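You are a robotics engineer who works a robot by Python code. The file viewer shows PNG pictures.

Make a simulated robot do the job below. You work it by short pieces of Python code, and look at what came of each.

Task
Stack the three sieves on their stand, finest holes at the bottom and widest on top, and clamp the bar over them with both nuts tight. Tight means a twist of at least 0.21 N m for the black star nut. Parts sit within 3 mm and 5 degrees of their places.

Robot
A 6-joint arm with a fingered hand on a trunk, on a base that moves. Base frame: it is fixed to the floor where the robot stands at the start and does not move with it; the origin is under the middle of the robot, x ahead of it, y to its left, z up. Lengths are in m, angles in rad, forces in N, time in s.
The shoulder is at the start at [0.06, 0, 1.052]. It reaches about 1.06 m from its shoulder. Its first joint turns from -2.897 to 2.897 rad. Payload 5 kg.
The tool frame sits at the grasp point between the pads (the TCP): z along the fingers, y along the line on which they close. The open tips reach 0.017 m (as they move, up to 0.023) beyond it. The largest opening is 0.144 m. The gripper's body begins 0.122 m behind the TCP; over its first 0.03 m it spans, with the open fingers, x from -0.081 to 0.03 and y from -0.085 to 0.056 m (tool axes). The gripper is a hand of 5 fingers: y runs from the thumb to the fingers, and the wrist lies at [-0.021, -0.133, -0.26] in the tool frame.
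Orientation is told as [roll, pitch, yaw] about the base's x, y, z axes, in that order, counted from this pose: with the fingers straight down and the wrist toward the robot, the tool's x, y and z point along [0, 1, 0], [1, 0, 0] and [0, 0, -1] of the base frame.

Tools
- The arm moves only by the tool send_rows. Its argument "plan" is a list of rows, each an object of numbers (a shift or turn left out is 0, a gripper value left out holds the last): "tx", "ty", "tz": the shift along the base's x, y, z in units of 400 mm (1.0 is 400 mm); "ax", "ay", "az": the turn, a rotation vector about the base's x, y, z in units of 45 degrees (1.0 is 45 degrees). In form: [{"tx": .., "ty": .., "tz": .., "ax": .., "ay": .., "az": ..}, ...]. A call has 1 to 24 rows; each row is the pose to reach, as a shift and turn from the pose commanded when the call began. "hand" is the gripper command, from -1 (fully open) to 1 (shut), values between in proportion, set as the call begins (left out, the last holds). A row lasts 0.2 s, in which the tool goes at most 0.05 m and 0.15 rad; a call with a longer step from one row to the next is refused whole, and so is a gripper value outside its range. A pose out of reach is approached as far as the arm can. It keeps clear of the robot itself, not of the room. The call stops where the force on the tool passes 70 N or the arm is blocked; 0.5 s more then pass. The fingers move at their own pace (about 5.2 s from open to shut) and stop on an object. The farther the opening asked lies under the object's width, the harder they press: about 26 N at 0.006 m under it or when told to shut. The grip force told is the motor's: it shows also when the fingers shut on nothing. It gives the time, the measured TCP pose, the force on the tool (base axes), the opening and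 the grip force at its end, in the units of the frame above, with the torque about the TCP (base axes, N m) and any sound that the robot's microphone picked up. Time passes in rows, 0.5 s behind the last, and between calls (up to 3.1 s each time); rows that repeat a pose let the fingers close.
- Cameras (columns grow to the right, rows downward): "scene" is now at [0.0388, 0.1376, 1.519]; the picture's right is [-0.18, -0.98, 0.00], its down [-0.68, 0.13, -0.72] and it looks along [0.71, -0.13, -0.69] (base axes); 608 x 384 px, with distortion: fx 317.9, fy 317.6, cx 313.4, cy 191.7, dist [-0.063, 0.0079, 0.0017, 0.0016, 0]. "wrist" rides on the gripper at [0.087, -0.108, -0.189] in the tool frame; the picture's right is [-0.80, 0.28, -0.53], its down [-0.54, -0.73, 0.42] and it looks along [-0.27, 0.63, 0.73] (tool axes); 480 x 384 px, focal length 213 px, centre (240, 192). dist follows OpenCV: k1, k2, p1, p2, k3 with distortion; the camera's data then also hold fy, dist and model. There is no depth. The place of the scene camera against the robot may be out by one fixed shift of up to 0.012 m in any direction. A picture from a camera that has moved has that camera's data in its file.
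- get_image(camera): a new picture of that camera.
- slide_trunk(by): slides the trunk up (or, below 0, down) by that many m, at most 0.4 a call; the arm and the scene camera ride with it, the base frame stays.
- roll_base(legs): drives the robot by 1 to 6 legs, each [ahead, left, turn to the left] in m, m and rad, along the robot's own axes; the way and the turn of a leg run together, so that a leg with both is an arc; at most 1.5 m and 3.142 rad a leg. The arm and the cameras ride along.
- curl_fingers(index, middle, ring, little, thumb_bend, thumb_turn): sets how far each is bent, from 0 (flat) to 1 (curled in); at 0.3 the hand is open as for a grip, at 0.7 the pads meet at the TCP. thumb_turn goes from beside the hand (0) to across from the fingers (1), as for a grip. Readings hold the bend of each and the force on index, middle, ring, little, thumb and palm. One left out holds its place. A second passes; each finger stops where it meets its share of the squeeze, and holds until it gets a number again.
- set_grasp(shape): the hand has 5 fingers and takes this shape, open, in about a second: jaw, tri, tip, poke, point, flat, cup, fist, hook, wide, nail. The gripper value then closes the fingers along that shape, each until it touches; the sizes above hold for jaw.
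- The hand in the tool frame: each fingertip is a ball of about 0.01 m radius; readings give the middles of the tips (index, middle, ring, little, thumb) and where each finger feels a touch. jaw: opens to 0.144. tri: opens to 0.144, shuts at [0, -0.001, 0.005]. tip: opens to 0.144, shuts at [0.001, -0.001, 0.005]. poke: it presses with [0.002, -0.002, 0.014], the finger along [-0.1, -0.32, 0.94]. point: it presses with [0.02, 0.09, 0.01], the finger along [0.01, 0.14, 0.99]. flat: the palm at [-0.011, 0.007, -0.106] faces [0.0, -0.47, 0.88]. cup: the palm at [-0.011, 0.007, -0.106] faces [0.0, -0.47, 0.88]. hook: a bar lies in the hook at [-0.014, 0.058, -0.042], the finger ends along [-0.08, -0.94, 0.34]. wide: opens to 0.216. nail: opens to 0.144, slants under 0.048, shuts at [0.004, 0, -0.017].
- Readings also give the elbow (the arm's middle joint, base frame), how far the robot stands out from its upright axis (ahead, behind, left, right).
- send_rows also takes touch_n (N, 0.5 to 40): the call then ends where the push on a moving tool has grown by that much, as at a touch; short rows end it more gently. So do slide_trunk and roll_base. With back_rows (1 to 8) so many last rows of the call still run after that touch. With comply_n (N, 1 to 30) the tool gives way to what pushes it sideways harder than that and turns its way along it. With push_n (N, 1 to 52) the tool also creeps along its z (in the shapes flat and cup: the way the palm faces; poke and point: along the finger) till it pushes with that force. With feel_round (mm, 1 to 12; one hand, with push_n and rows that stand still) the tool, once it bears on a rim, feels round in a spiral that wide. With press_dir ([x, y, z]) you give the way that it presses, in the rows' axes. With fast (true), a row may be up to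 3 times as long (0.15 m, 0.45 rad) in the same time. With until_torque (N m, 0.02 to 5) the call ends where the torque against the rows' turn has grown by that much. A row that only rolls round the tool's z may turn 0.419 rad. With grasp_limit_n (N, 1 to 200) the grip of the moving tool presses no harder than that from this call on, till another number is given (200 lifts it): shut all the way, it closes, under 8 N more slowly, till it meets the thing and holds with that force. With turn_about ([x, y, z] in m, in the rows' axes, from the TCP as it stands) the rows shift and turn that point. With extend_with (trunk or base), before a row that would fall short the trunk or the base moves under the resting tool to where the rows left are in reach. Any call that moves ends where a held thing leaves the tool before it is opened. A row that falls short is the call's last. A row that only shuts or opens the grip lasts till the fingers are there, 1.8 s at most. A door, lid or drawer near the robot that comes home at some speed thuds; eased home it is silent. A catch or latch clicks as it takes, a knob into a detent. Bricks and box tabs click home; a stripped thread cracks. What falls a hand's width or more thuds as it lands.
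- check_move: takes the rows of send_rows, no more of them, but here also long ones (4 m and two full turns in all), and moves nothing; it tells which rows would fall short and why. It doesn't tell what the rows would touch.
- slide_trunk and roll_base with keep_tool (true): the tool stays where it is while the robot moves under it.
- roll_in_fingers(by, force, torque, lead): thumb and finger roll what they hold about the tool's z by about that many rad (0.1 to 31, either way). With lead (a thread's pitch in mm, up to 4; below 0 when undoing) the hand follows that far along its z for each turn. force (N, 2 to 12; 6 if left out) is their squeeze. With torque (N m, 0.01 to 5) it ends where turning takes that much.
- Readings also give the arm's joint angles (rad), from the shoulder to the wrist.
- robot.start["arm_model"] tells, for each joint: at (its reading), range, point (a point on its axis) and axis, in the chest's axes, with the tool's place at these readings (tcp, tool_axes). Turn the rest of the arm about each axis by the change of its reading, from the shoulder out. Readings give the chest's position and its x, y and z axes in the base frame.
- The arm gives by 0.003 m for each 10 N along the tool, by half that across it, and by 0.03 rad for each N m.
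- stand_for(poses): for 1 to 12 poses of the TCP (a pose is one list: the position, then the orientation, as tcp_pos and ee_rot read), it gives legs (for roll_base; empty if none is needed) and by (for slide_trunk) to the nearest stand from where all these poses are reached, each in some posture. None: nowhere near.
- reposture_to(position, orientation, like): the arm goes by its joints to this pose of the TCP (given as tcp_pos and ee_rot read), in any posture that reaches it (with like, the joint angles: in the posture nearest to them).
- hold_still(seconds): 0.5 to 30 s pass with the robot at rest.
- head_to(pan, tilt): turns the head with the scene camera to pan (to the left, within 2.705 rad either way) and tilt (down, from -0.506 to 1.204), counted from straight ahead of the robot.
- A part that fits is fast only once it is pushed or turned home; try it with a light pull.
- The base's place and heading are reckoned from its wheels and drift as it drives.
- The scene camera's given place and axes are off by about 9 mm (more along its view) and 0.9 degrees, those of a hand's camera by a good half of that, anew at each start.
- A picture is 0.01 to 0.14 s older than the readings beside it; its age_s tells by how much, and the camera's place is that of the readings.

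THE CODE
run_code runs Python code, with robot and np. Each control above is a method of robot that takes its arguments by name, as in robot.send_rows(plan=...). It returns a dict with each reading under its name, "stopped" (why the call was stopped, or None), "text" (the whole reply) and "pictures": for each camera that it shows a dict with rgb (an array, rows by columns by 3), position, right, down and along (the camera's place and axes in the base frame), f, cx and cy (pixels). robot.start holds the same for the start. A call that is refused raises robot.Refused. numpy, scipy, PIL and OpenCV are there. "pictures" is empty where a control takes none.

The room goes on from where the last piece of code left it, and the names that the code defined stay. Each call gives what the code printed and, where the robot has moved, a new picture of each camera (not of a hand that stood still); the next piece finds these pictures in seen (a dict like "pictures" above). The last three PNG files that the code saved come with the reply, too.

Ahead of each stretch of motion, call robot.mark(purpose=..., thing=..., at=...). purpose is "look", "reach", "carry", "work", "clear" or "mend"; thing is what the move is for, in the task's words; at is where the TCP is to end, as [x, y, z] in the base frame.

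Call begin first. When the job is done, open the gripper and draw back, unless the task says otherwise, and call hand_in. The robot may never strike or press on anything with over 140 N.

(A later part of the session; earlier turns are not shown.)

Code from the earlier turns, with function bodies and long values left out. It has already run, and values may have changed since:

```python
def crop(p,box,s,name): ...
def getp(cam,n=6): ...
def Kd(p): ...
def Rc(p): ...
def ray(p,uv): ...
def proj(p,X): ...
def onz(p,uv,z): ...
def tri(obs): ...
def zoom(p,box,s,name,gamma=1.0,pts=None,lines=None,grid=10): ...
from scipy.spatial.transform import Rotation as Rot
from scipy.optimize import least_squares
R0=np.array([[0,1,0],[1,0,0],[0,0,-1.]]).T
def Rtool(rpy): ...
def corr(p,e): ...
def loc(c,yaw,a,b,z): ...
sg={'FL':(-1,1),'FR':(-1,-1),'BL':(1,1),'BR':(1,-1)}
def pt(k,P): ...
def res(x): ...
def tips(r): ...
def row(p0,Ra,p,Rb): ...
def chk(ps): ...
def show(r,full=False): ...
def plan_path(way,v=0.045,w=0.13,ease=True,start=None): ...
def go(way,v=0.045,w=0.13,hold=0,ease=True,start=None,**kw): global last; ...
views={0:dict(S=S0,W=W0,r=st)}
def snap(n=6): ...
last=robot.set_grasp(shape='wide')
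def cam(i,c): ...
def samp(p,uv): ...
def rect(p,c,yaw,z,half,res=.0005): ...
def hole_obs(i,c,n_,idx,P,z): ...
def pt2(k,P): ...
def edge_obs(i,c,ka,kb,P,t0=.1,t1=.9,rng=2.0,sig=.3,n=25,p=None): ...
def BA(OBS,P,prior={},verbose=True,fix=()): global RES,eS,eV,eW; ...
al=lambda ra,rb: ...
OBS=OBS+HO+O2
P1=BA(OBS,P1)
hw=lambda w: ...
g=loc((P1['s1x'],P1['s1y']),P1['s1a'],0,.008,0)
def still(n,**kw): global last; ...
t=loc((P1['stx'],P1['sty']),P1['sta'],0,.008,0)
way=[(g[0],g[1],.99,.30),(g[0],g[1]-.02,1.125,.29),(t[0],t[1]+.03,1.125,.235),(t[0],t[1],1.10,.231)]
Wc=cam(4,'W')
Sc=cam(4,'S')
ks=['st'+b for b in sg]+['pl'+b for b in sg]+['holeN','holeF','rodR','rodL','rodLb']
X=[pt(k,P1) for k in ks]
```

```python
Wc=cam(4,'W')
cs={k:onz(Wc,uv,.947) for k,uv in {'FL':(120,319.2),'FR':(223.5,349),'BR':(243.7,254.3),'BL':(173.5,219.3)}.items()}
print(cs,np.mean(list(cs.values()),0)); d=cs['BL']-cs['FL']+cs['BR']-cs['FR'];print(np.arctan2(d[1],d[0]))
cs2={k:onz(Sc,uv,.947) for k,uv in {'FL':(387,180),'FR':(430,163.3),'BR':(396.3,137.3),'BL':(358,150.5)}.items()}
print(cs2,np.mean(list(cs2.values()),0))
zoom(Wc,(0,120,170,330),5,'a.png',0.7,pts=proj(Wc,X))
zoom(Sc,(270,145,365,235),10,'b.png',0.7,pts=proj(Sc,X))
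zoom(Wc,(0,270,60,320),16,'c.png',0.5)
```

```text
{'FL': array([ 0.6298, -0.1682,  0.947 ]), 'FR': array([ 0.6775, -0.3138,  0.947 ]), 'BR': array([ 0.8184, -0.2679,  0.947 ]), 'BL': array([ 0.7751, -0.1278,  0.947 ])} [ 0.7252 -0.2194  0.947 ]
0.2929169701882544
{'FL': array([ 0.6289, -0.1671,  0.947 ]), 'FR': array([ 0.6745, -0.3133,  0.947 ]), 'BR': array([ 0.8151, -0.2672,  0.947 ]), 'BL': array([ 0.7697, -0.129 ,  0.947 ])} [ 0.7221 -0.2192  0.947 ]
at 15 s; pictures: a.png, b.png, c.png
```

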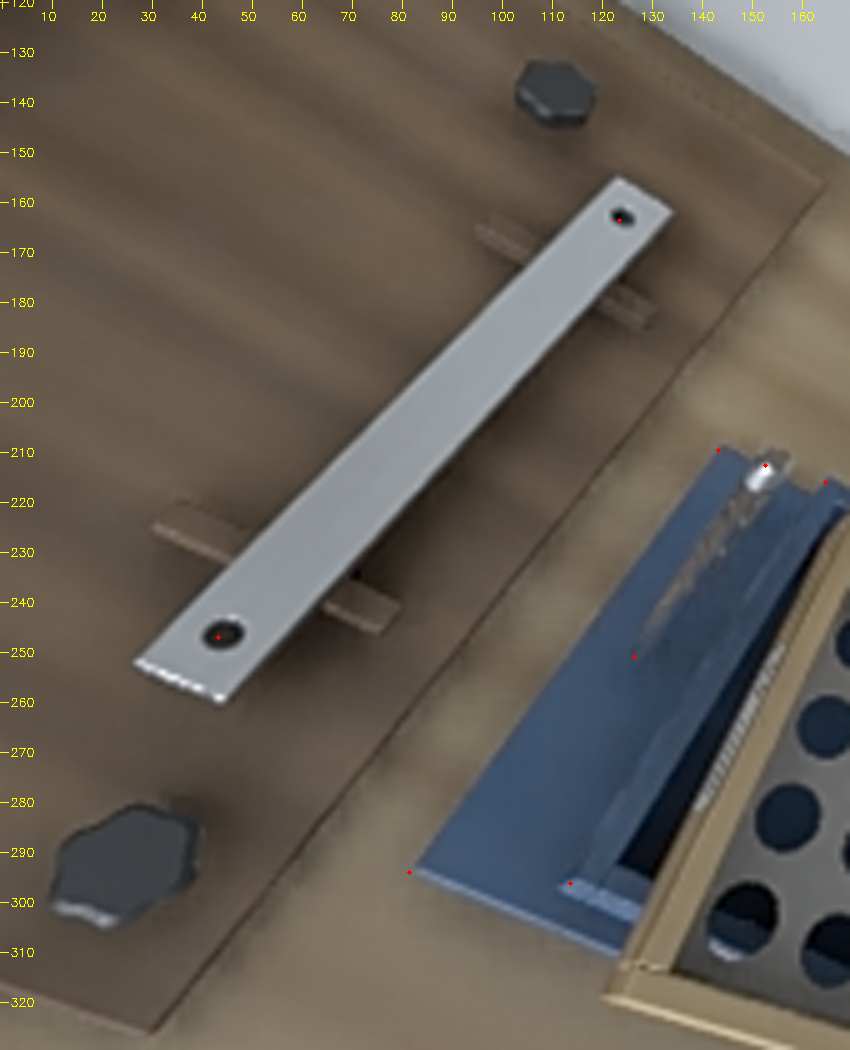

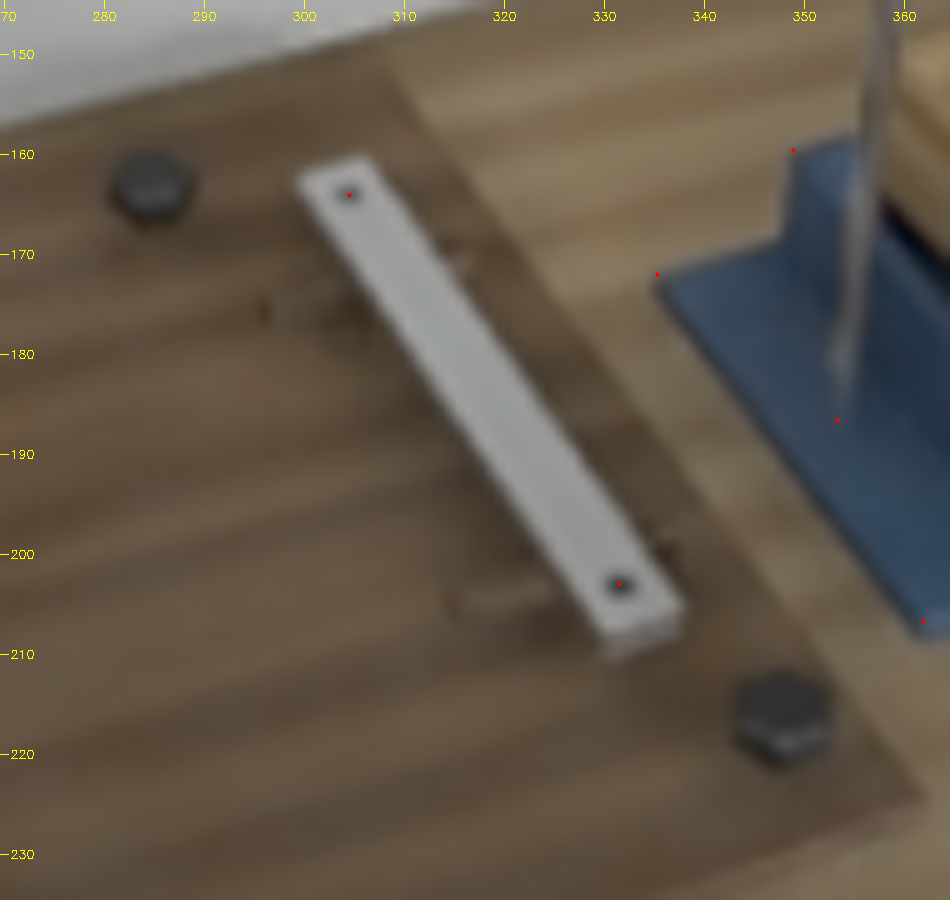

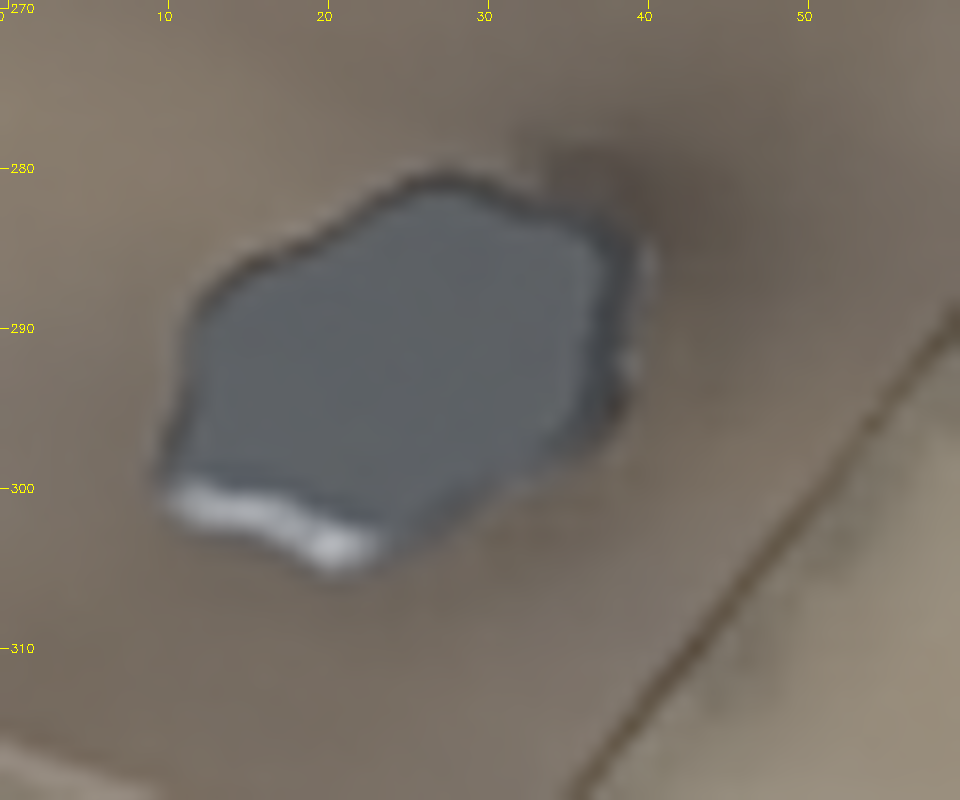

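```python
def F(n_,a,b,z):
    ca,cb,cz=[compile(str(e),'','eval') for e in(a,b,z)]
    f=lambda P:loc((P[n_+'x'],P[n_+'y']),P[n_+'a'],eval(ca,{},P),eval(cb,{},P),eval(cz,{},P)); f.nm=(n_,a,b,z); return f
def side(n_,s,ha,hb,z):
    c={'F':('FL','FR'),'B':('BL','BR'),'L':('FL','BL'),'R':('FR','BR')}[s]
    return [F(n_,f'{sg[k][0]}*({ha})',f'{sg[k][1]}*({hb})',z) for k in c]
def E(i,c,n_,sides,ha,hb,z,P,**kw):
    out=[]
    for s_ in sides: out+=edge_obs(i,c,*side(n_,s_,ha,hb,z),P,**kw)
    return out
P1.update(s4x=.7245,s4y=-.2193,s4a=.293,s4z=.947,swi=.067,stwi=.066,bl=.11,bw=.0125)
O4=[(4,'W','holeN',(44.3,246.4),.4),(4,'W','holeF',(123.9,162.8),.4),(4,'W','plFL',(82.7,293.3),.5),(4,'W','plBL',(143.8,208.5),.5),(4,'W','stBL',(165.5,215),.5),(4,'W','stFL',(114,295.5),.7)]
O4+=[(4,'W',F('s4',f'{sg[k][0]}*sw',f'{sg[k][1]}*sw','s4z'),uv,.5) for k,uv in {'FL':(120,319.2),'FR':(223.5,349),'BR':(243.7,254.3),'BL':(173.5,219.3)}.items()]
O4+=[(4,'S',F('s4',f'{sg[k][0]}*sw',f'{sg[k][1]}*sw','s4z'),uv,.7) for k,uv in {'FL':(387,180),'FR':(430,163.3),'BR':(396.3,137.3)}.items()]
O4+=[(4,'W',F('b',f'{sg[k][0]}*bl',f'{sg[k][1]}*bw','bz'),uv,.5) for k,uv in {'FL':(26.3,252.3),'FR':(44.3,260),'BR':(134.3,161.8),'BL':(123,154.7)}.items()]
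OBS+=O4; PR={'sz':(.899,.0007),'sw':(.075,.0003)}
P1=BA(OBS,P1,PR,verbose=False)
EO=[]
EO+=E(0,'W','st','BF','stw','stw','stz',P1,t0=.1,t1=.9,rng=1.2)+E(0,'W','st','L','plx','ply','plz',P1,rng=1.2)+E(0,'W','st','FL','stwi','stwi','stz',P1,rng=1.2)
EO+=E(1,'W','st','R','stw','stw','stz',P1,t0=.05,t1=.85,rng=1.2)+E(1,'W','st','F','stwi','stwi','stz',P1,t0=.35,rng=1.2)
EO+=E(4,'W','st','L','plx','ply','plz',P1)+E(4,'W','st','L','stwi','stwi','stz',P1)
for i in (0,1,4): EO+=E(i,'W','b','LR','bl','bw','bz',P1,rng=1.3)
EO+=E(0,'S','b','LR','bl','bw','bz',P1,rng=1.3)
EO+=E(1,'W','s1','BR','sw','sw','sz',P1,t1=.75)+E(1,'W','s2','BLR','sw','sw','sz',P1,t0=.4)+E(1,'W','s3','LR','sw','sw','sz',P1)+E(1,'W','s1','F','swi','swi','sz',P1,t1=.8)+E(1,'W','s3','FR','swi','swi','sz',P1,t0=.2,t1=.6)
for i in(2,3):
    EO+=E(i,'W','s3','LR','sw','sw','sz',P1,t0=.35)+E(i,'W','s3','FR','swi','swi','sz',P1,t0=.3,t1=.6)+E(i,'W','s2','B','sw','sw','sz',P1,t0=.65,t1=.95)
EO+=E(2,'W','s1','B','sw','sw','sz',P1,t1=.6)+E(2,'W','s1','FL','swi','swi','sz',P1,t1=.55)
EO+=E(4,'W','s4','FL','swi','swi','s4z',P1,t1=.6)
P1=BA(OBS+EO,P1,PR)
for o,e in RES:
    if np.abs(e).max()>1.0: print(o[0],o[1],o[2] if isinstance(o[2],str) else getattr(o[2],'nm',None) or getattr(o[2][0],'nm',o[2]),np.round(e,1))
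```

```text
eS [-0.0063  0.0064  0.011   0.0058  0.0028  0.0025] 
eW [ 0.0013  0.0027 -0.0001  0.0013  0.0037 -0.0003] [0.0017 0.0015 0.0016 0.0018 0.0014 0.0018] 0.6445649182917447
stx 0.7387±0.0023 | sty -0.1991±0.0018 | sta 0.2316±0.0035 | stw 0.0740±0.0004 | stz 0.8982±0.0012 | plx 0.0835±0.0006 | ply 0.1144±0.0005 | plz 0.8536±0.0015 | rod 0.0951±0.0004 | rodz 1.0467±0.0011 | s1x 0.7285±0.0021 | s1y 0.1145±0.0017 | s1a 0.3038±0.0027 | s2x 0.5669±0.0021 | s2y 0.2714±0.0017 | s2a 0.2956±0.0031 | s3x 0.7394±0.0022 | s3y 0.2878±0.0018 | s3a 0.2747±0.0030 | sw 0.0749±0.0002 | sz 0.8989±0.0007 | szb 0.8585±0.0010 | bx 0.7369±0.0022 | by 0.0013±0.0017 | ba 0.2423±0.0032 | bz 0.8719±0.0010 | hp 0.1221±0.0003 | hz 0.8526±0.0007 | s4x 0.7260±0.0022 | s4y -0.2198±0.0018 | s4a 0.3078±0.0046 | s4z 0.9449±0.0016 | swi 0.0671±0.0002 | stwi 0.0669±0.0005 | bl 0.1104±0.0005 | bw 0.0123±0.0002
0 S s1FL [-0.2  1.6]
1 W s2BL [-1.5 -1.2]
1 W ('s2', '-1*(sw)', '-1*(sw)', 'sz') [1.7]
2 W s3BL [-1.1 -0.6]
4 S ('s4', '-1*sw', '1*sw', 's4z') [ 1.  -0.1]
4 W ('s4', '-1*sw', '1*sw', 's4z') [ 3.4 -0. ]
4 W ('s4', '1*sw', '1*sw', 's4z') [-1.1 -0.1]
at 15 s; pictures: none, as the robot has not moved
```

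```python
OBS=[o for o in OBS if not(o[0]==4 and o[1]=='W' and getattr(o[2],'nm',None)==('s4','-1*sw','1*sw','s4z'))]+EO
a4=P1['s4a']; g=loc((P1['s4x']-.001,P1['s4y']),a4,-.071,.012,0)
robot.mark(purpose='mend',thing='finest sieve (22 mm)',at=[g[0],g[1],.924])
go([(g[0],g[1],1.04,a4),(g[0],g[1],.978,a4)],v=.014,hand=hw(.04),grasp_limit_n=200); show(last,True)
V=snap()
```

```text
{'stopped': None, 'clock': 18.4, 'tcp_pos': [0.6519, -0.2315, 0.9771], 'ee_rot': [-0.001, -0.004, 0.306], 'contact_force': [-0.4, 0.1, 0.0], 'moment': [0.0, -0.01, 0.0], 'grip_width': 0.0395, 'finger_force': 0.0, 'finger forces': [0.0, 0.0, 0.1, 0.1, 0.0, 0.0]}
  extra {"joints allow a turn about the tool's z of": [0.524, -1.222]}
{'stopped': None, 'clock': 18.4, 'tcp_pos': [0.6519, -0.2315, 0.9771], 'ee_rot': [-0.001, -0.004, 0.306], 'contact_force': [-0.4, 0.1, 0.0], 'moment': [0.0, -0.01, 0.0], 'grip_width': 0.0395, 'finger_force': 0.0, 'finger forces': [0.0, 0.0, 0.1, 0.1, 0.0, 0.0], 'bend': [0.59, 0.59, 0.59, 0.59, 0.59, 1.0], 'fingertips': [[0.008, 0.0302, 0.004], [-0.0156, 0.0303, 0.0064], [-0.0388, 0.0312, -0.0005], [-0.0599, 0.0341, -0.0173], [0.0002, -0.0308, 0.0037]], 'joint angles': [0.553, 0.36, 0.0, 1.627, 0.428, 0.955, -1.504], 'chest position': [0.0009, 0.0, 1.051]}
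  extra {"joints allow a turn about the tool's z of": [0.524, -1.222]}
view 5
at 18 s; pictures: scene, wrist
```

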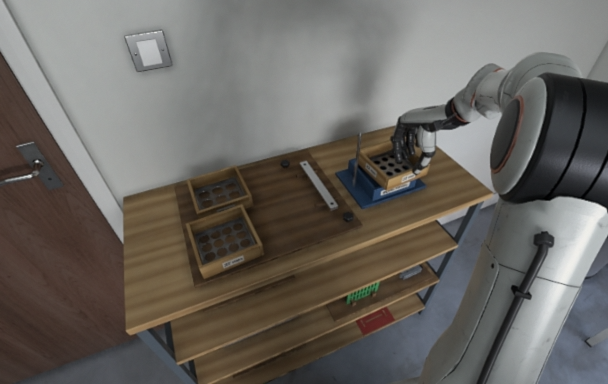

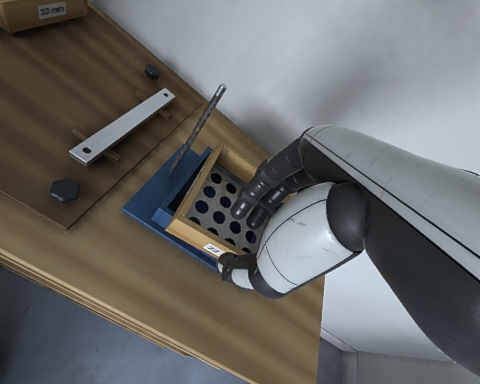

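```python
Wc=cam(5,'W')
X4=[F('s4',f'{sg[k][0]}*sw',f'{sg[k][1]}*sw','s4z')(P1) for k in sg]
zoom(Wc,(110,75,290,285),5,'a.png',0.7,pts=proj(Wc,X+X4))
go([(g[0],g[1],.924,a4)],v=.02,hand=hw(.028))
still(6,hand=1); print(last.get('touch'))
V=snap()
```

```text
{'stopped': None, 'clock': 19.6, 'tcp_pos': [0.6548, -0.2276, 0.9248], 'ee_rot': [0.001, 0.0, 0.305], 'contact_force': [0.3, 0.0, 0.6], 'moment': [-0.02, 0.01, -0.01], 'grip_width': 0.0278, 'finger_force': 0.1, 'finger forces': [0.1, 0.0, 0.0, 0.0, 0.0, 0.0]}
  extra {"joints allow a turn about the tool's z of": [0.524, -1.396]}
{'stopped': None, 'clock': 22.2, 'tcp_pos': [0.6541, -0.2259, 0.9253], 'ee_rot': [0.001, 0.002, 0.317], 'contact_force': [-0.5, 3.0, -0.4], 'moment': [0.01, 0.0, 0.24], 'grip_width': 0.0031, 'finger_force': 26.1, 'finger forces': [12.1, 7.5, 4.0, 1.1, 23.9, 0.1], 'bend': [0.7, 0.7, 0.7, 0.71, 0.67, 1.0], 'fingertips': [[0.0064, 0.0094, 0.005], [-0.0149, 0.0079, 0.005], [-0.0393, 0.0074, 0.0015], [-0.0602, 0.0061, -0.018], [-0.0003, -0.0153, 0.0028]], 'joint angles': [0.548, 0.421, 0.0, 1.679, 0.525, 0.862, -1.581], 'chest position': [0.0008, 0.0002, 1.051]}
  extra {'mean force': [0.01, 1.18, 0.06], 'touch': [[0.0081, 0.002, 0.0048], [-0.0151, 0.0009, 0.0055], [-0.0385, 0.0003, 0.0011], [-0.0598, -0.0015, -0.0181], [-0.0007, -0.0068, 0.0032]], "joints allow a turn about the tool's z of": [0.524, -1.396]}
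[[0.0081, 0.002, 0.0048], [-0.0151, 0.0009, 0.0055], [-0.0385, 0.0003, 0.0011], [-0.0598, -0.0015, -0.0181], [-0.0007, -0.0068, 0.0032]]
view 6
at 22 s; pictures: scene, wrist, a.png
```

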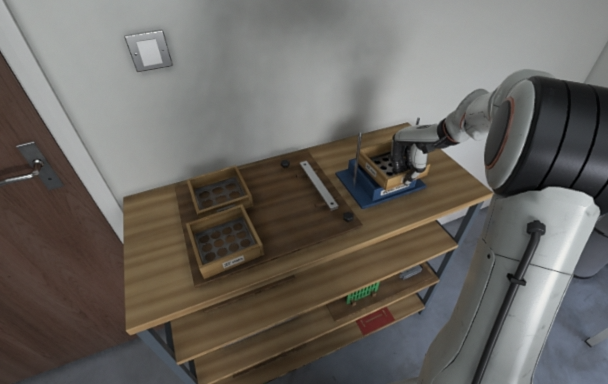

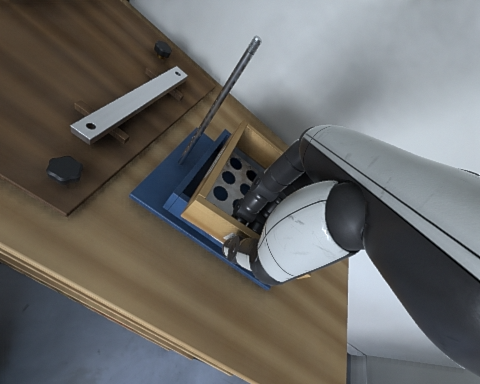

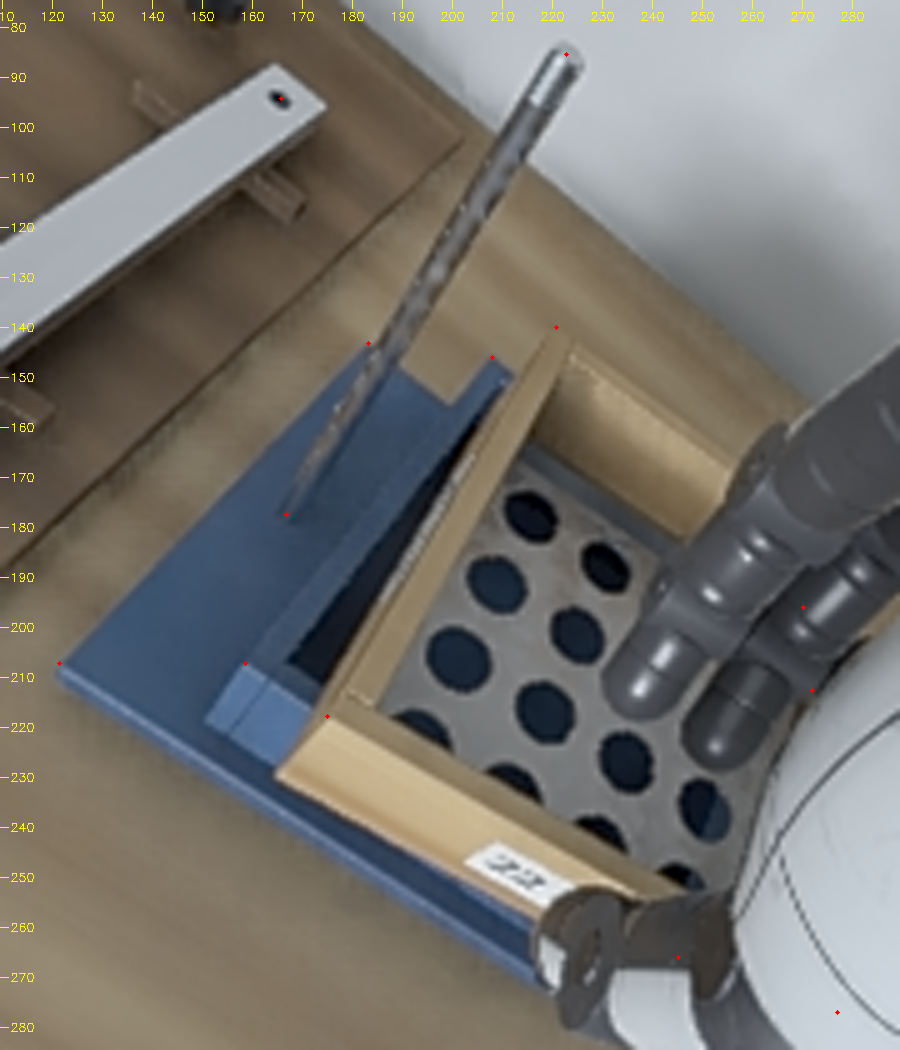

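```python
t=loc((P1['stx'],P1['sty']),P1['sta'],-.068,.012,0)
go([(g[0],g[1]+.002,.940,a4),(t[0],t[1],.940,.275)],v=.012,hold=2,start=[g[0],g[1],.924,0,0,a4]); print(last.get('touch'))
V=snap()
zoom(cam(7,'W'),(100,90,330,300),5,'a.png',0.7,pts=proj(cam(7,'W'),X))
zoom(cam(7,'S'),(325,105,445,215),9,'b.png',0.7,pts=proj(cam(7,'S'),X))
```

```text
{'stopped': None, 'clock': 23.7, 'tcp_pos': [0.6687, -0.2049, 0.942], 'ee_rot': [-0.003, 0.003, 0.28], 'contact_force': [-7.7, -4.7, 0.0], 'moment': [-0.09, 0.12, -0.05], 'grip_width': 0.0026, 'finger_force': 26.0, 'finger forces': [12.8, 4.9, 1.6, 0.1, 27.9, 0.0]}
  extra {'mean force': [-7.4, -4.23, 0.37], 'touch': [[0.0102, 0.0033, 0.0041], [-0.0135, -0.001, 0.0037], [-0.0382, -0.0036, -0.0018], None, [-0.0003, -0.0065, 0.0053]], "joints allow a turn about the tool's z of": [0.349, -1.396]}
[[0.0102, 0.0033, 0.0041], [-0.0135, -0.001, 0.0037], [-0.0382, -0.0036, -0.0018], None, [-0.0003, -0.0065, 0.0053]]
view 7
at 24 s; pictures: scene, wrist, a.png, b.png
```

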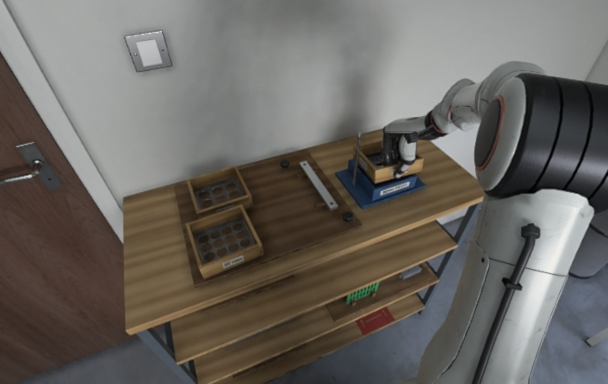

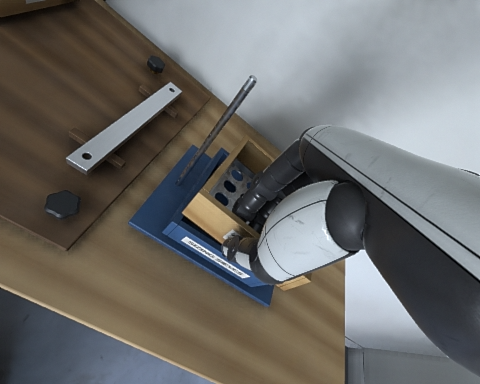

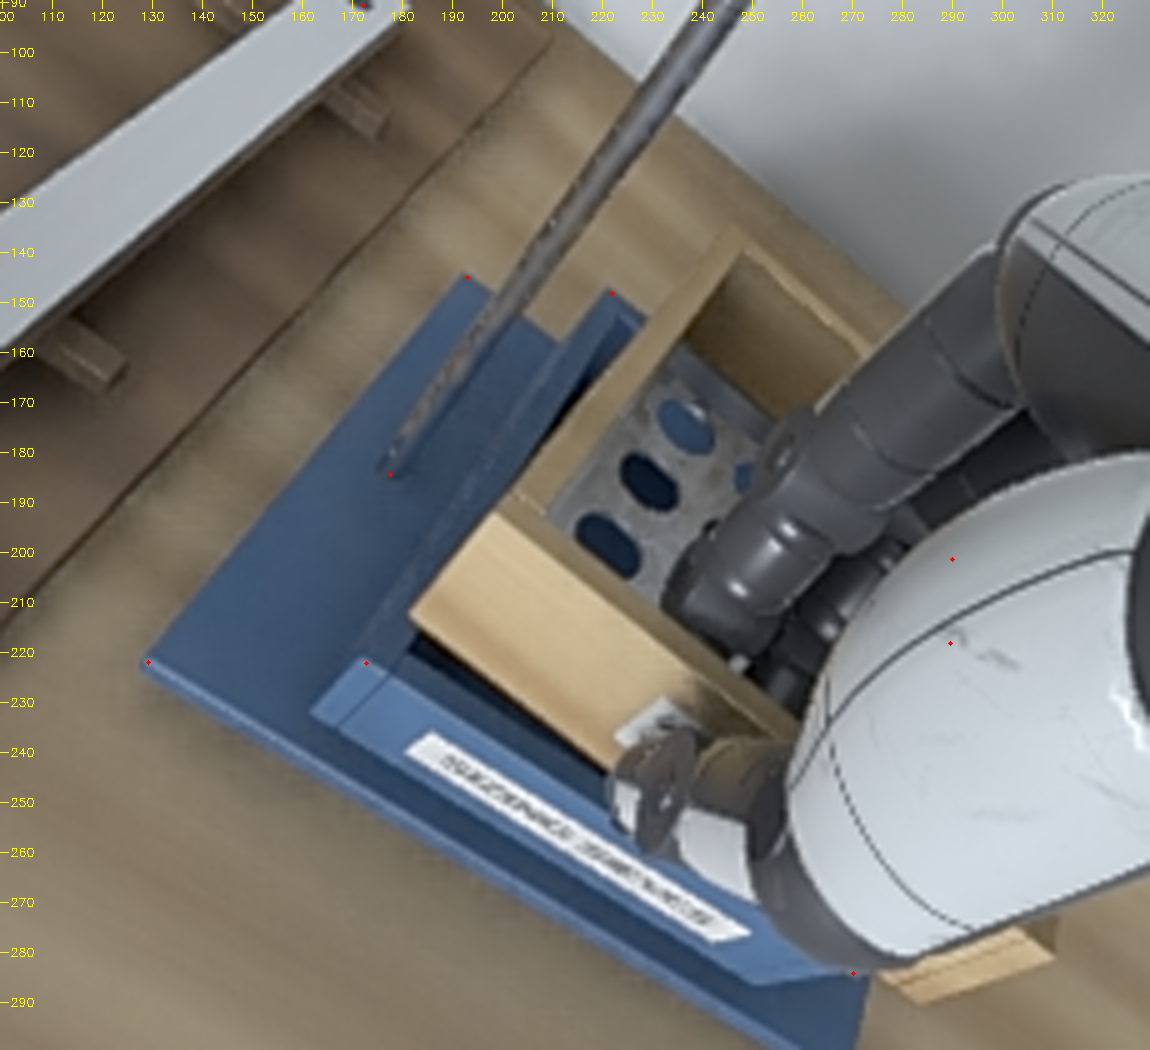

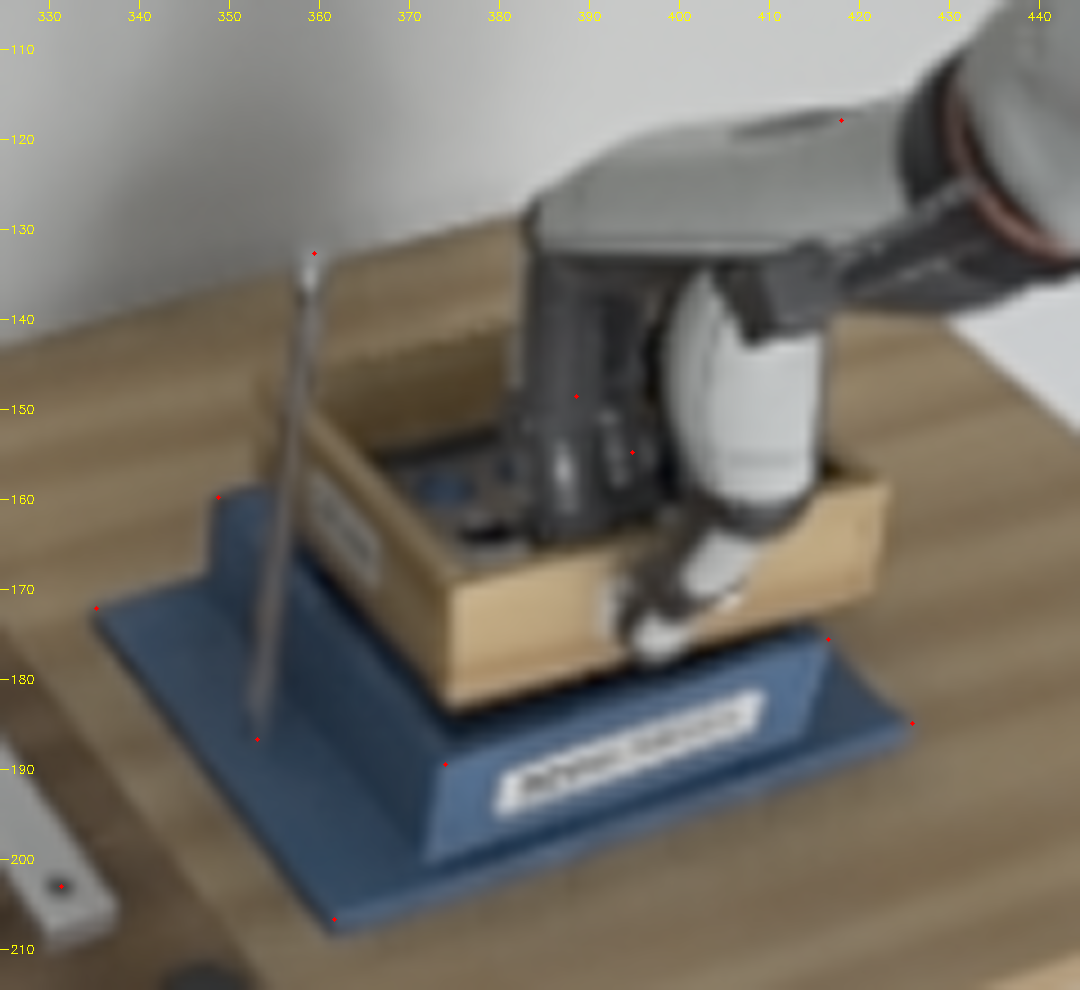

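```python
def SC(k,top=True,h=.075): return np.array([sg[k][0]*h,sg[k][1]*h,0 if top else -.040])
def fitpose(obs,x0,show_=True):
    def res(x):
        R=Rot.from_euler('ZYX',x[3:]).as_matrix()
        return np.concatenate([(proj(p,x[:3]+R@L)[0]-uv)/s_ for p,L,uv,s_ in obs])
    s=least_squares(res,x0,loss='soft_l1')
    if show_: print('pos',s.x[:3],'yaw,pitch,roll',s.x[3:],'sd',np.sqrt(np.diag(np.linalg.inv(s.jac.T@s.jac))),'res',np.round(s.fun,1))
    return s.x
Wc=cam(7,'W');Sc=cam(7,'S')
x7=fitpose([(Wc,SC('FL'),(199,190.5),.6),(Wc,SC('FL',0),(181.3,212.3),.5),(Wc,SC('BL'),(246.5,135),.7),(Wc,SC('FR'),(310.5,281),.5),(Wc,SC('FR',0),(283.7,290.3),.5),(Sc,SC('FL'),(374.5,170),.7),(Sc,SC('FL',0),(374.3,183.5),.7),(Sc,SC('FR'),(423.3,158.3),.7),(Sc,SC('FR',0),(421.7,170.3),.7)],np.array([.74,-.2,.95,.2,.1,0]))
R=Rot.from_euler('ZYX',x7[3:]).as_matrix();Rs=Rot.from_euler('z',P1['sta']).as_matrix();cst=np.array([P1['stx'],P1['sty'],0])
for k in sg: print(k,Rs.T@(x7[:3]+R@np.array([sg[k][0]*.0655,sg[k][1]*.0655,-.048])-cst))
```

```text
pos [ 0.7428 -0.2061  0.9511] yaw,pitch,roll [ 0.1272  0.1582 -0.0259] sd [0.0007 0.0006 0.0009 0.01   0.0135 0.0109] res [-0.5  1.4  0.9 -1.8 -2.  -0.  -0.1  0.4  0.5  0.3 -0.1 -0.1 -0.5 -1.8 -0.6 -0.  -0.7  0.2]
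FL [-0.0631  0.0637  0.9124]
FR [-0.0762 -0.0666  0.9158]
BL [0.0656 0.0502 0.8918]
BR [ 0.0525 -0.0801  0.8951]
at 24 s; pictures: none, as the robot has not moved
```

```python
cmd=[t[0],t[1],.940,0,0,.275]
def gc(way,**kw):
    global cmd
    r=go(way,start=cmd,**kw); q=way[-1]
    cmd=list(last['tcp_pos'])+list(last['ee_rot']) if r['stopped'] else (list(q) if len(q)==6 else [*q[:3],0,0,q[3]])
    return r
gc([(.666,-.205,.941,0,-.16,.28),(.668,-.203,.941,0,-.25,.36)],v=.012,w=.08,hold=2); show(last,True)
V=snap()
zoom(cam(8,'W'),(100,110,330,330),5,'a.png',0.7,pts=proj(cam(8,'W'),X))
zoom(cam(8,'S'),(325,105,445,215),9,'b.png',0.7,pts=proj(cam(8,'S'),X))
```

```text
{'stopped': None, 'clock': 25.3, 'tcp_pos': [0.6678, -0.2014, 0.9412], 'ee_rot': [0.0, -0.24, 0.362], 'contact_force': [-5.1, -2.3, -1.7], 'moment': [-0.09, 0.32, 0.11], 'grip_width': 0.0019, 'finger_force': 25.8, 'finger forces': [16.2, 5.6, 2.9, 1.6, 31.4, 0.0]}
  extra {'mean force': [-6.09, -3.16, -1.44], 'touch': [[0.01, 0.0052, 0.0042], [-0.0149, 0.0005, 0.0026], [-0.0378, -0.0022, -0.002], [-0.0585, -0.0002, -0.0192], [-0.0012, -0.0074, 0.0064]], "joints allow a turn about the tool's z of": [0.698, -1.222]}
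{'stopped': None, 'clock': 25.3, 'tcp_pos': [0.6678, -0.2014, 0.9412], 'ee_rot': [0.0, -0.24, 0.362], 'contact_force': [-5.1, -2.3, -1.7], 'moment': [-0.09, 0.32, 0.11], 'grip_width': 0.0019, 'finger_force': 25.8, 'finger forces': [16.2, 5.6, 2.9, 1.6, 31.4, 0.0], 'bend': [0.69, 0.7, 0.71, 0.71, 0.67, 1.0], 'fingertips': [[0.007, 0.0111, 0.0061], [-0.0162, 0.0082, 0.0047], [-0.0387, 0.0045, -0.0003], [-0.0606, 0.0067, -0.0178], [0.0012, -0.0146, 0.0031]], 'joint angles': [0.586, 0.37, 0.0, 1.813, 0.955, 0.869, -2.012], 'chest position': [0.0012, 0.0005, 1.0513]}
  extra {'mean force': [-6.09, -3.16, -1.44], 'touch': [[0.01, 0.0052, 0.0042], [-0.0149, 0.0005, 0.0026], [-0.0378, -0.0022, -0.002], [-0.0585, -0.0002, -0.0192], [-0.0012, -0.0074, 0.0064]], "joints allow a turn about the tool's z of": [0.698, -1.222]}
view 8
at 25 s; pictures: scene, wrist, a.png, b.png
```

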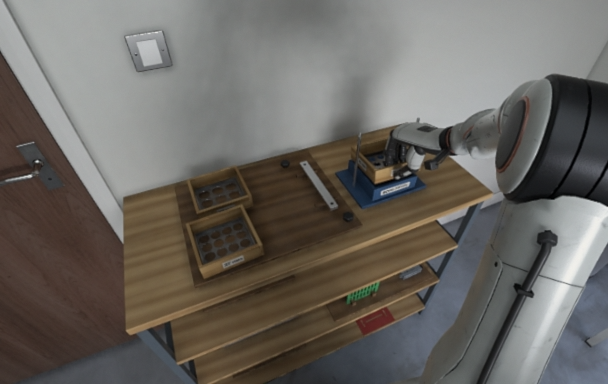

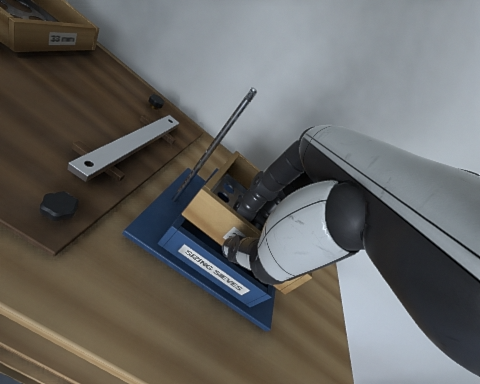

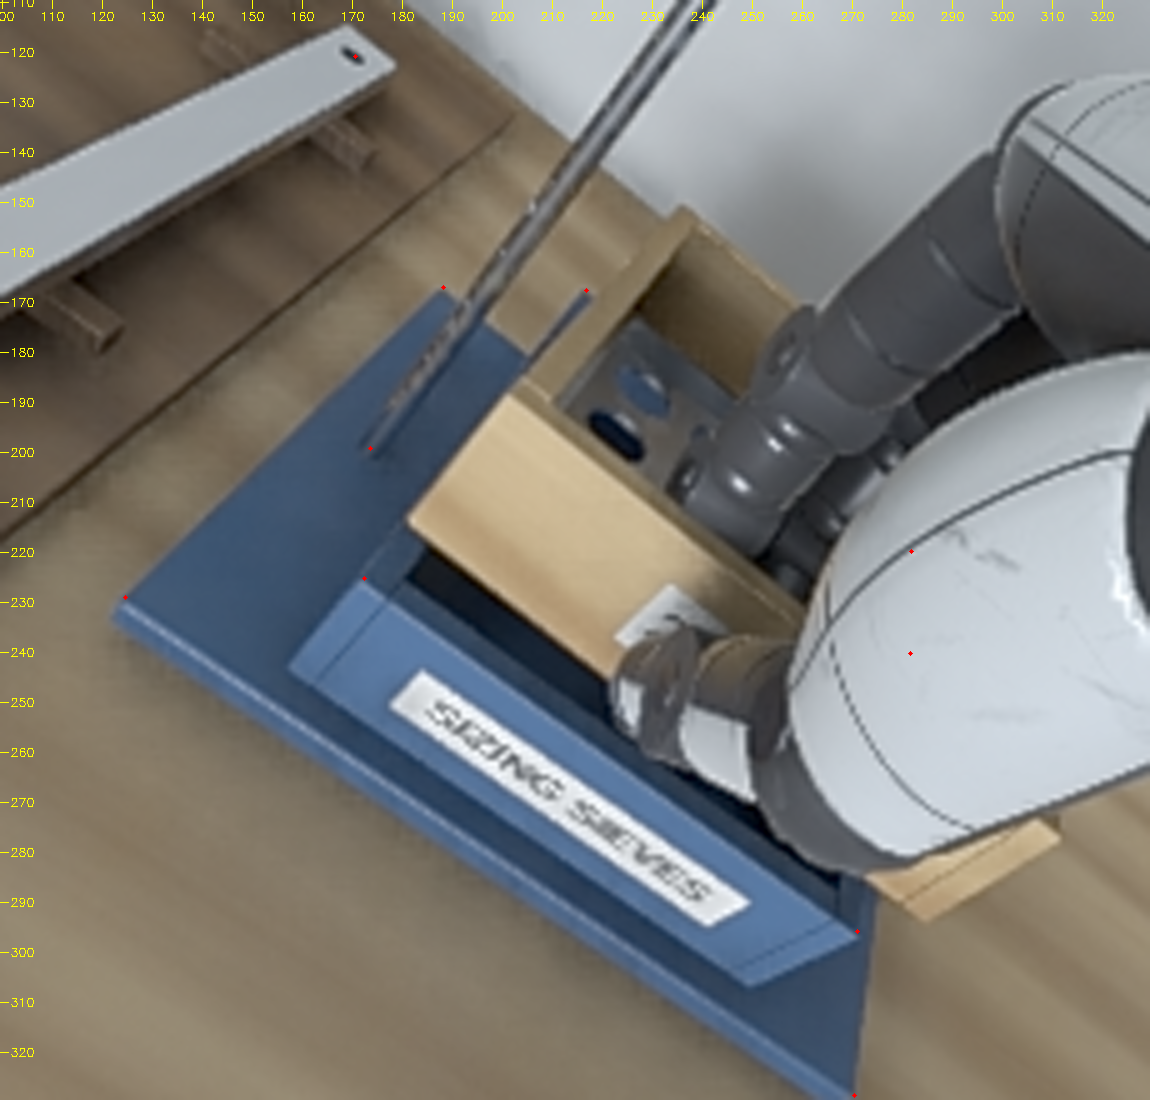

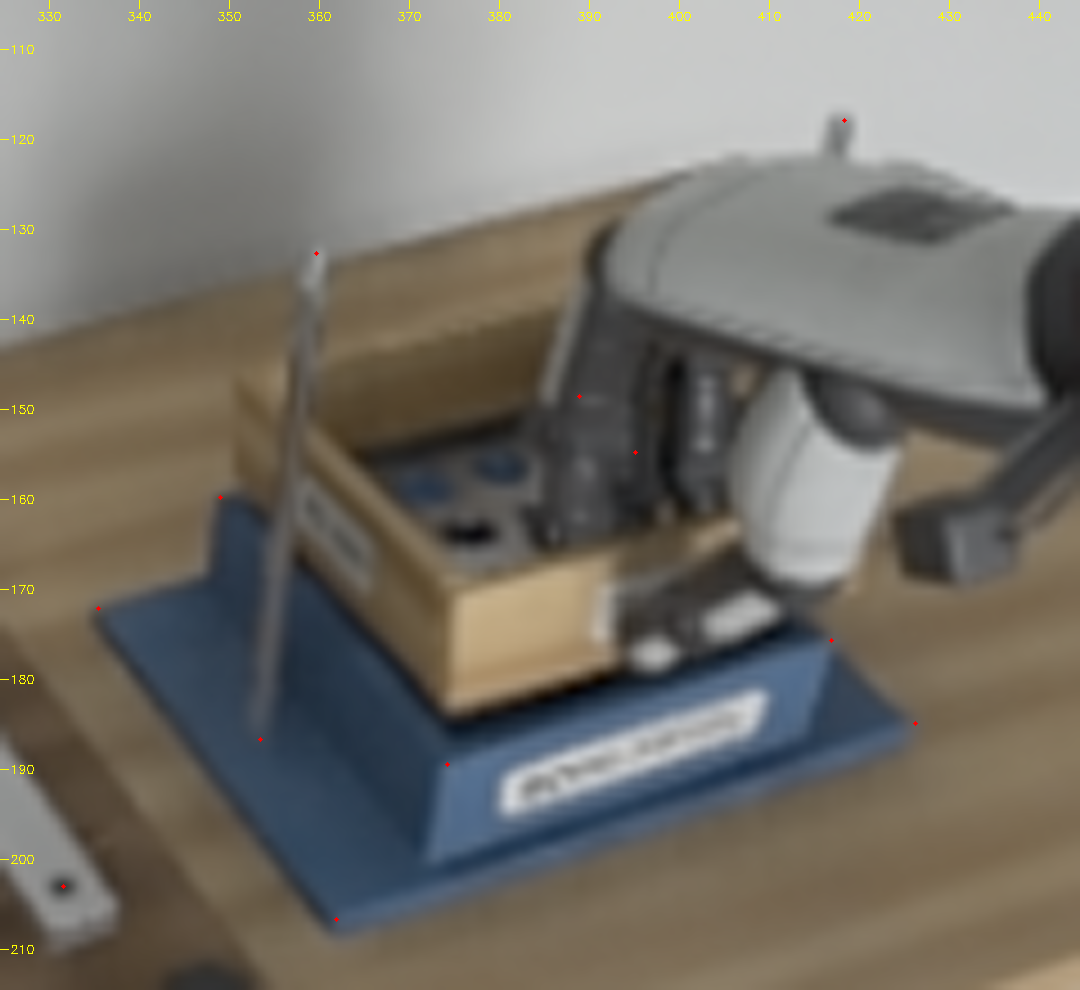

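```python
Wc=cam(8,'W');Sc=cam(8,'S')
x8=fitpose([(Wc,SC('FL'),(201.7,187.3),.6),(Wc,SC('FL',0),(181,213.7),.5),(Wc,SC('BL'),(235.7,150.2),.6),(Wc,SC('FR'),(311.7,277.3),.5),(Wc,SC('FR',0),(284.5,294),.5),(Sc,SC('FL'),(374.5,170.3),.7),(Sc,SC('FL',0),(374.3,184),.7),(Sc,SC('BL'),(350.5,146),.7)],x7)
def spig(x):
    R=Rot.from_euler('ZYX',x[3:]).as_matrix();Rs=Rot.from_euler('z',P1['sta']).as_matrix();cst=np.array([P1['stx'],P1['sty'],0])
    for k in sg: print(k,Rs.T@(x[:3]+R@np.array([sg[k][0]*.0655,sg[k][1]*.0655,-.048])-cst))
    Rt=Rtool(last['ee_rot']);print('TCP in sieve',R.T@(np.array(last['tcp_pos'])-x[:3]),'hand rel. ypr',Rot.from_matrix(R.T@Rt@R0.T).as_euler('ZYX'))
spig(x8)
```

```text
pos [ 0.7423 -0.2017  0.9515] yaw,pitch,roll [ 0.1832  0.1314 -0.0049] sd [0.0007 0.0004 0.0008 0.0074 0.0083 0.0085] res [-0.7  0.5  0.4 -2.7 -0.2  0.1 -0.4  0.5  0.7 -0.3  1.2  0.8  0.2 -1.3 -0.2  0.8]
FL [-0.0651  0.0653  0.9122]
FR [-0.0713 -0.0656  0.9128]
BL [0.0646 0.059  0.8951]
BR [ 0.0584 -0.0719  0.8957]
TCP in sieve [-0.0712  0.014  -0.0198] hand rel. ypr [ 0.1844 -0.3701 -0.0198]
at 25 s; pictures: none, as the robot has not moved
```

```python
gc([(.6635,-.204,.938,0,-.25,.375),(.664,-.2035,.932,0,-.25,.385)],v=.006,w=.08,hold=2); show(last,True)
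V=snap()
zoom(cam(9,'W'),(100,110,330,330),5,'a.png',0.7,pts=proj(cam(9,'W'),X))
zoom(cam(9,'S'),(325,105,445,215),9,'b.png',0.7,pts=proj(cam(9,'S'),X))
```

```text
{'stopped': None, 'clock': 26.5, 'tcp_pos': [0.6645, -0.2015, 0.9329], 'ee_rot': [0.001, -0.248, 0.387], 'contact_force': [0.1, -0.2, -2.1], 'moment': [-0.01, 0.11, 0.0], 'grip_width': 0.0018, 'finger_force': 25.9, 'finger forces': [15.5, 6.1, 3.1, 0.7, 25.2, 0.0]}
  extra {'mean force': [0.32, 0.08, -1.85], 'touch': [[0.0102, 0.0048, 0.0041], [-0.0136, 0.0022, 0.0028], [-0.0367, -0.0021, -0.0019], [-0.0585, -0.0018, -0.0203], [-0.0008, -0.0063, 0.0055]], "joints allow a turn about the tool's z of": [0.698, -1.222]}
{'stopped': None, 'clock': 26.5, 'tcp_pos': [0.6645, -0.2015, 0.9329], 'ee_rot': [0.001, -0.248, 0.387], 'contact_force': [0.1, -0.2, -2.1], 'moment': [-0.01, 0.11, 0.0], 'grip_width': 0.0018, 'finger_force': 25.9, 'finger forces': [15.5, 6.1, 3.1, 0.7, 25.2, 0.0], 'bend': [0.69, 0.7, 0.71, 0.71, 0.68, 1.0], 'fingertips': [[0.007, 0.0111, 0.0061], [-0.0158, 0.0076, 0.0059], [-0.0387, 0.0045, -0.0003], [-0.0606, 0.0067, -0.0178], [0.0012, -0.0146, 0.0031]], 'joint angles': [0.597, 0.386, 0.0, 1.819, 0.969, 0.895, -2.072], 'chest position': [0.0018, 0.0008, 1.051]}
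  extra {'mean force': [0.32, 0.08, -1.85], 'touch': [[0.0102, 0.0048, 0.0041], [-0.0136, 0.0022, 0.0028], [-0.0367, -0.0021, -0.0019], [-0.0585, -0.0018, -0.0203], [-0.0008, -0.0063, 0.0055]], "joints allow a turn about the tool's z of": [0.698, -1.222]}
view 9
at 27 s; pictures: scene, wrist, a.png, b.png
```

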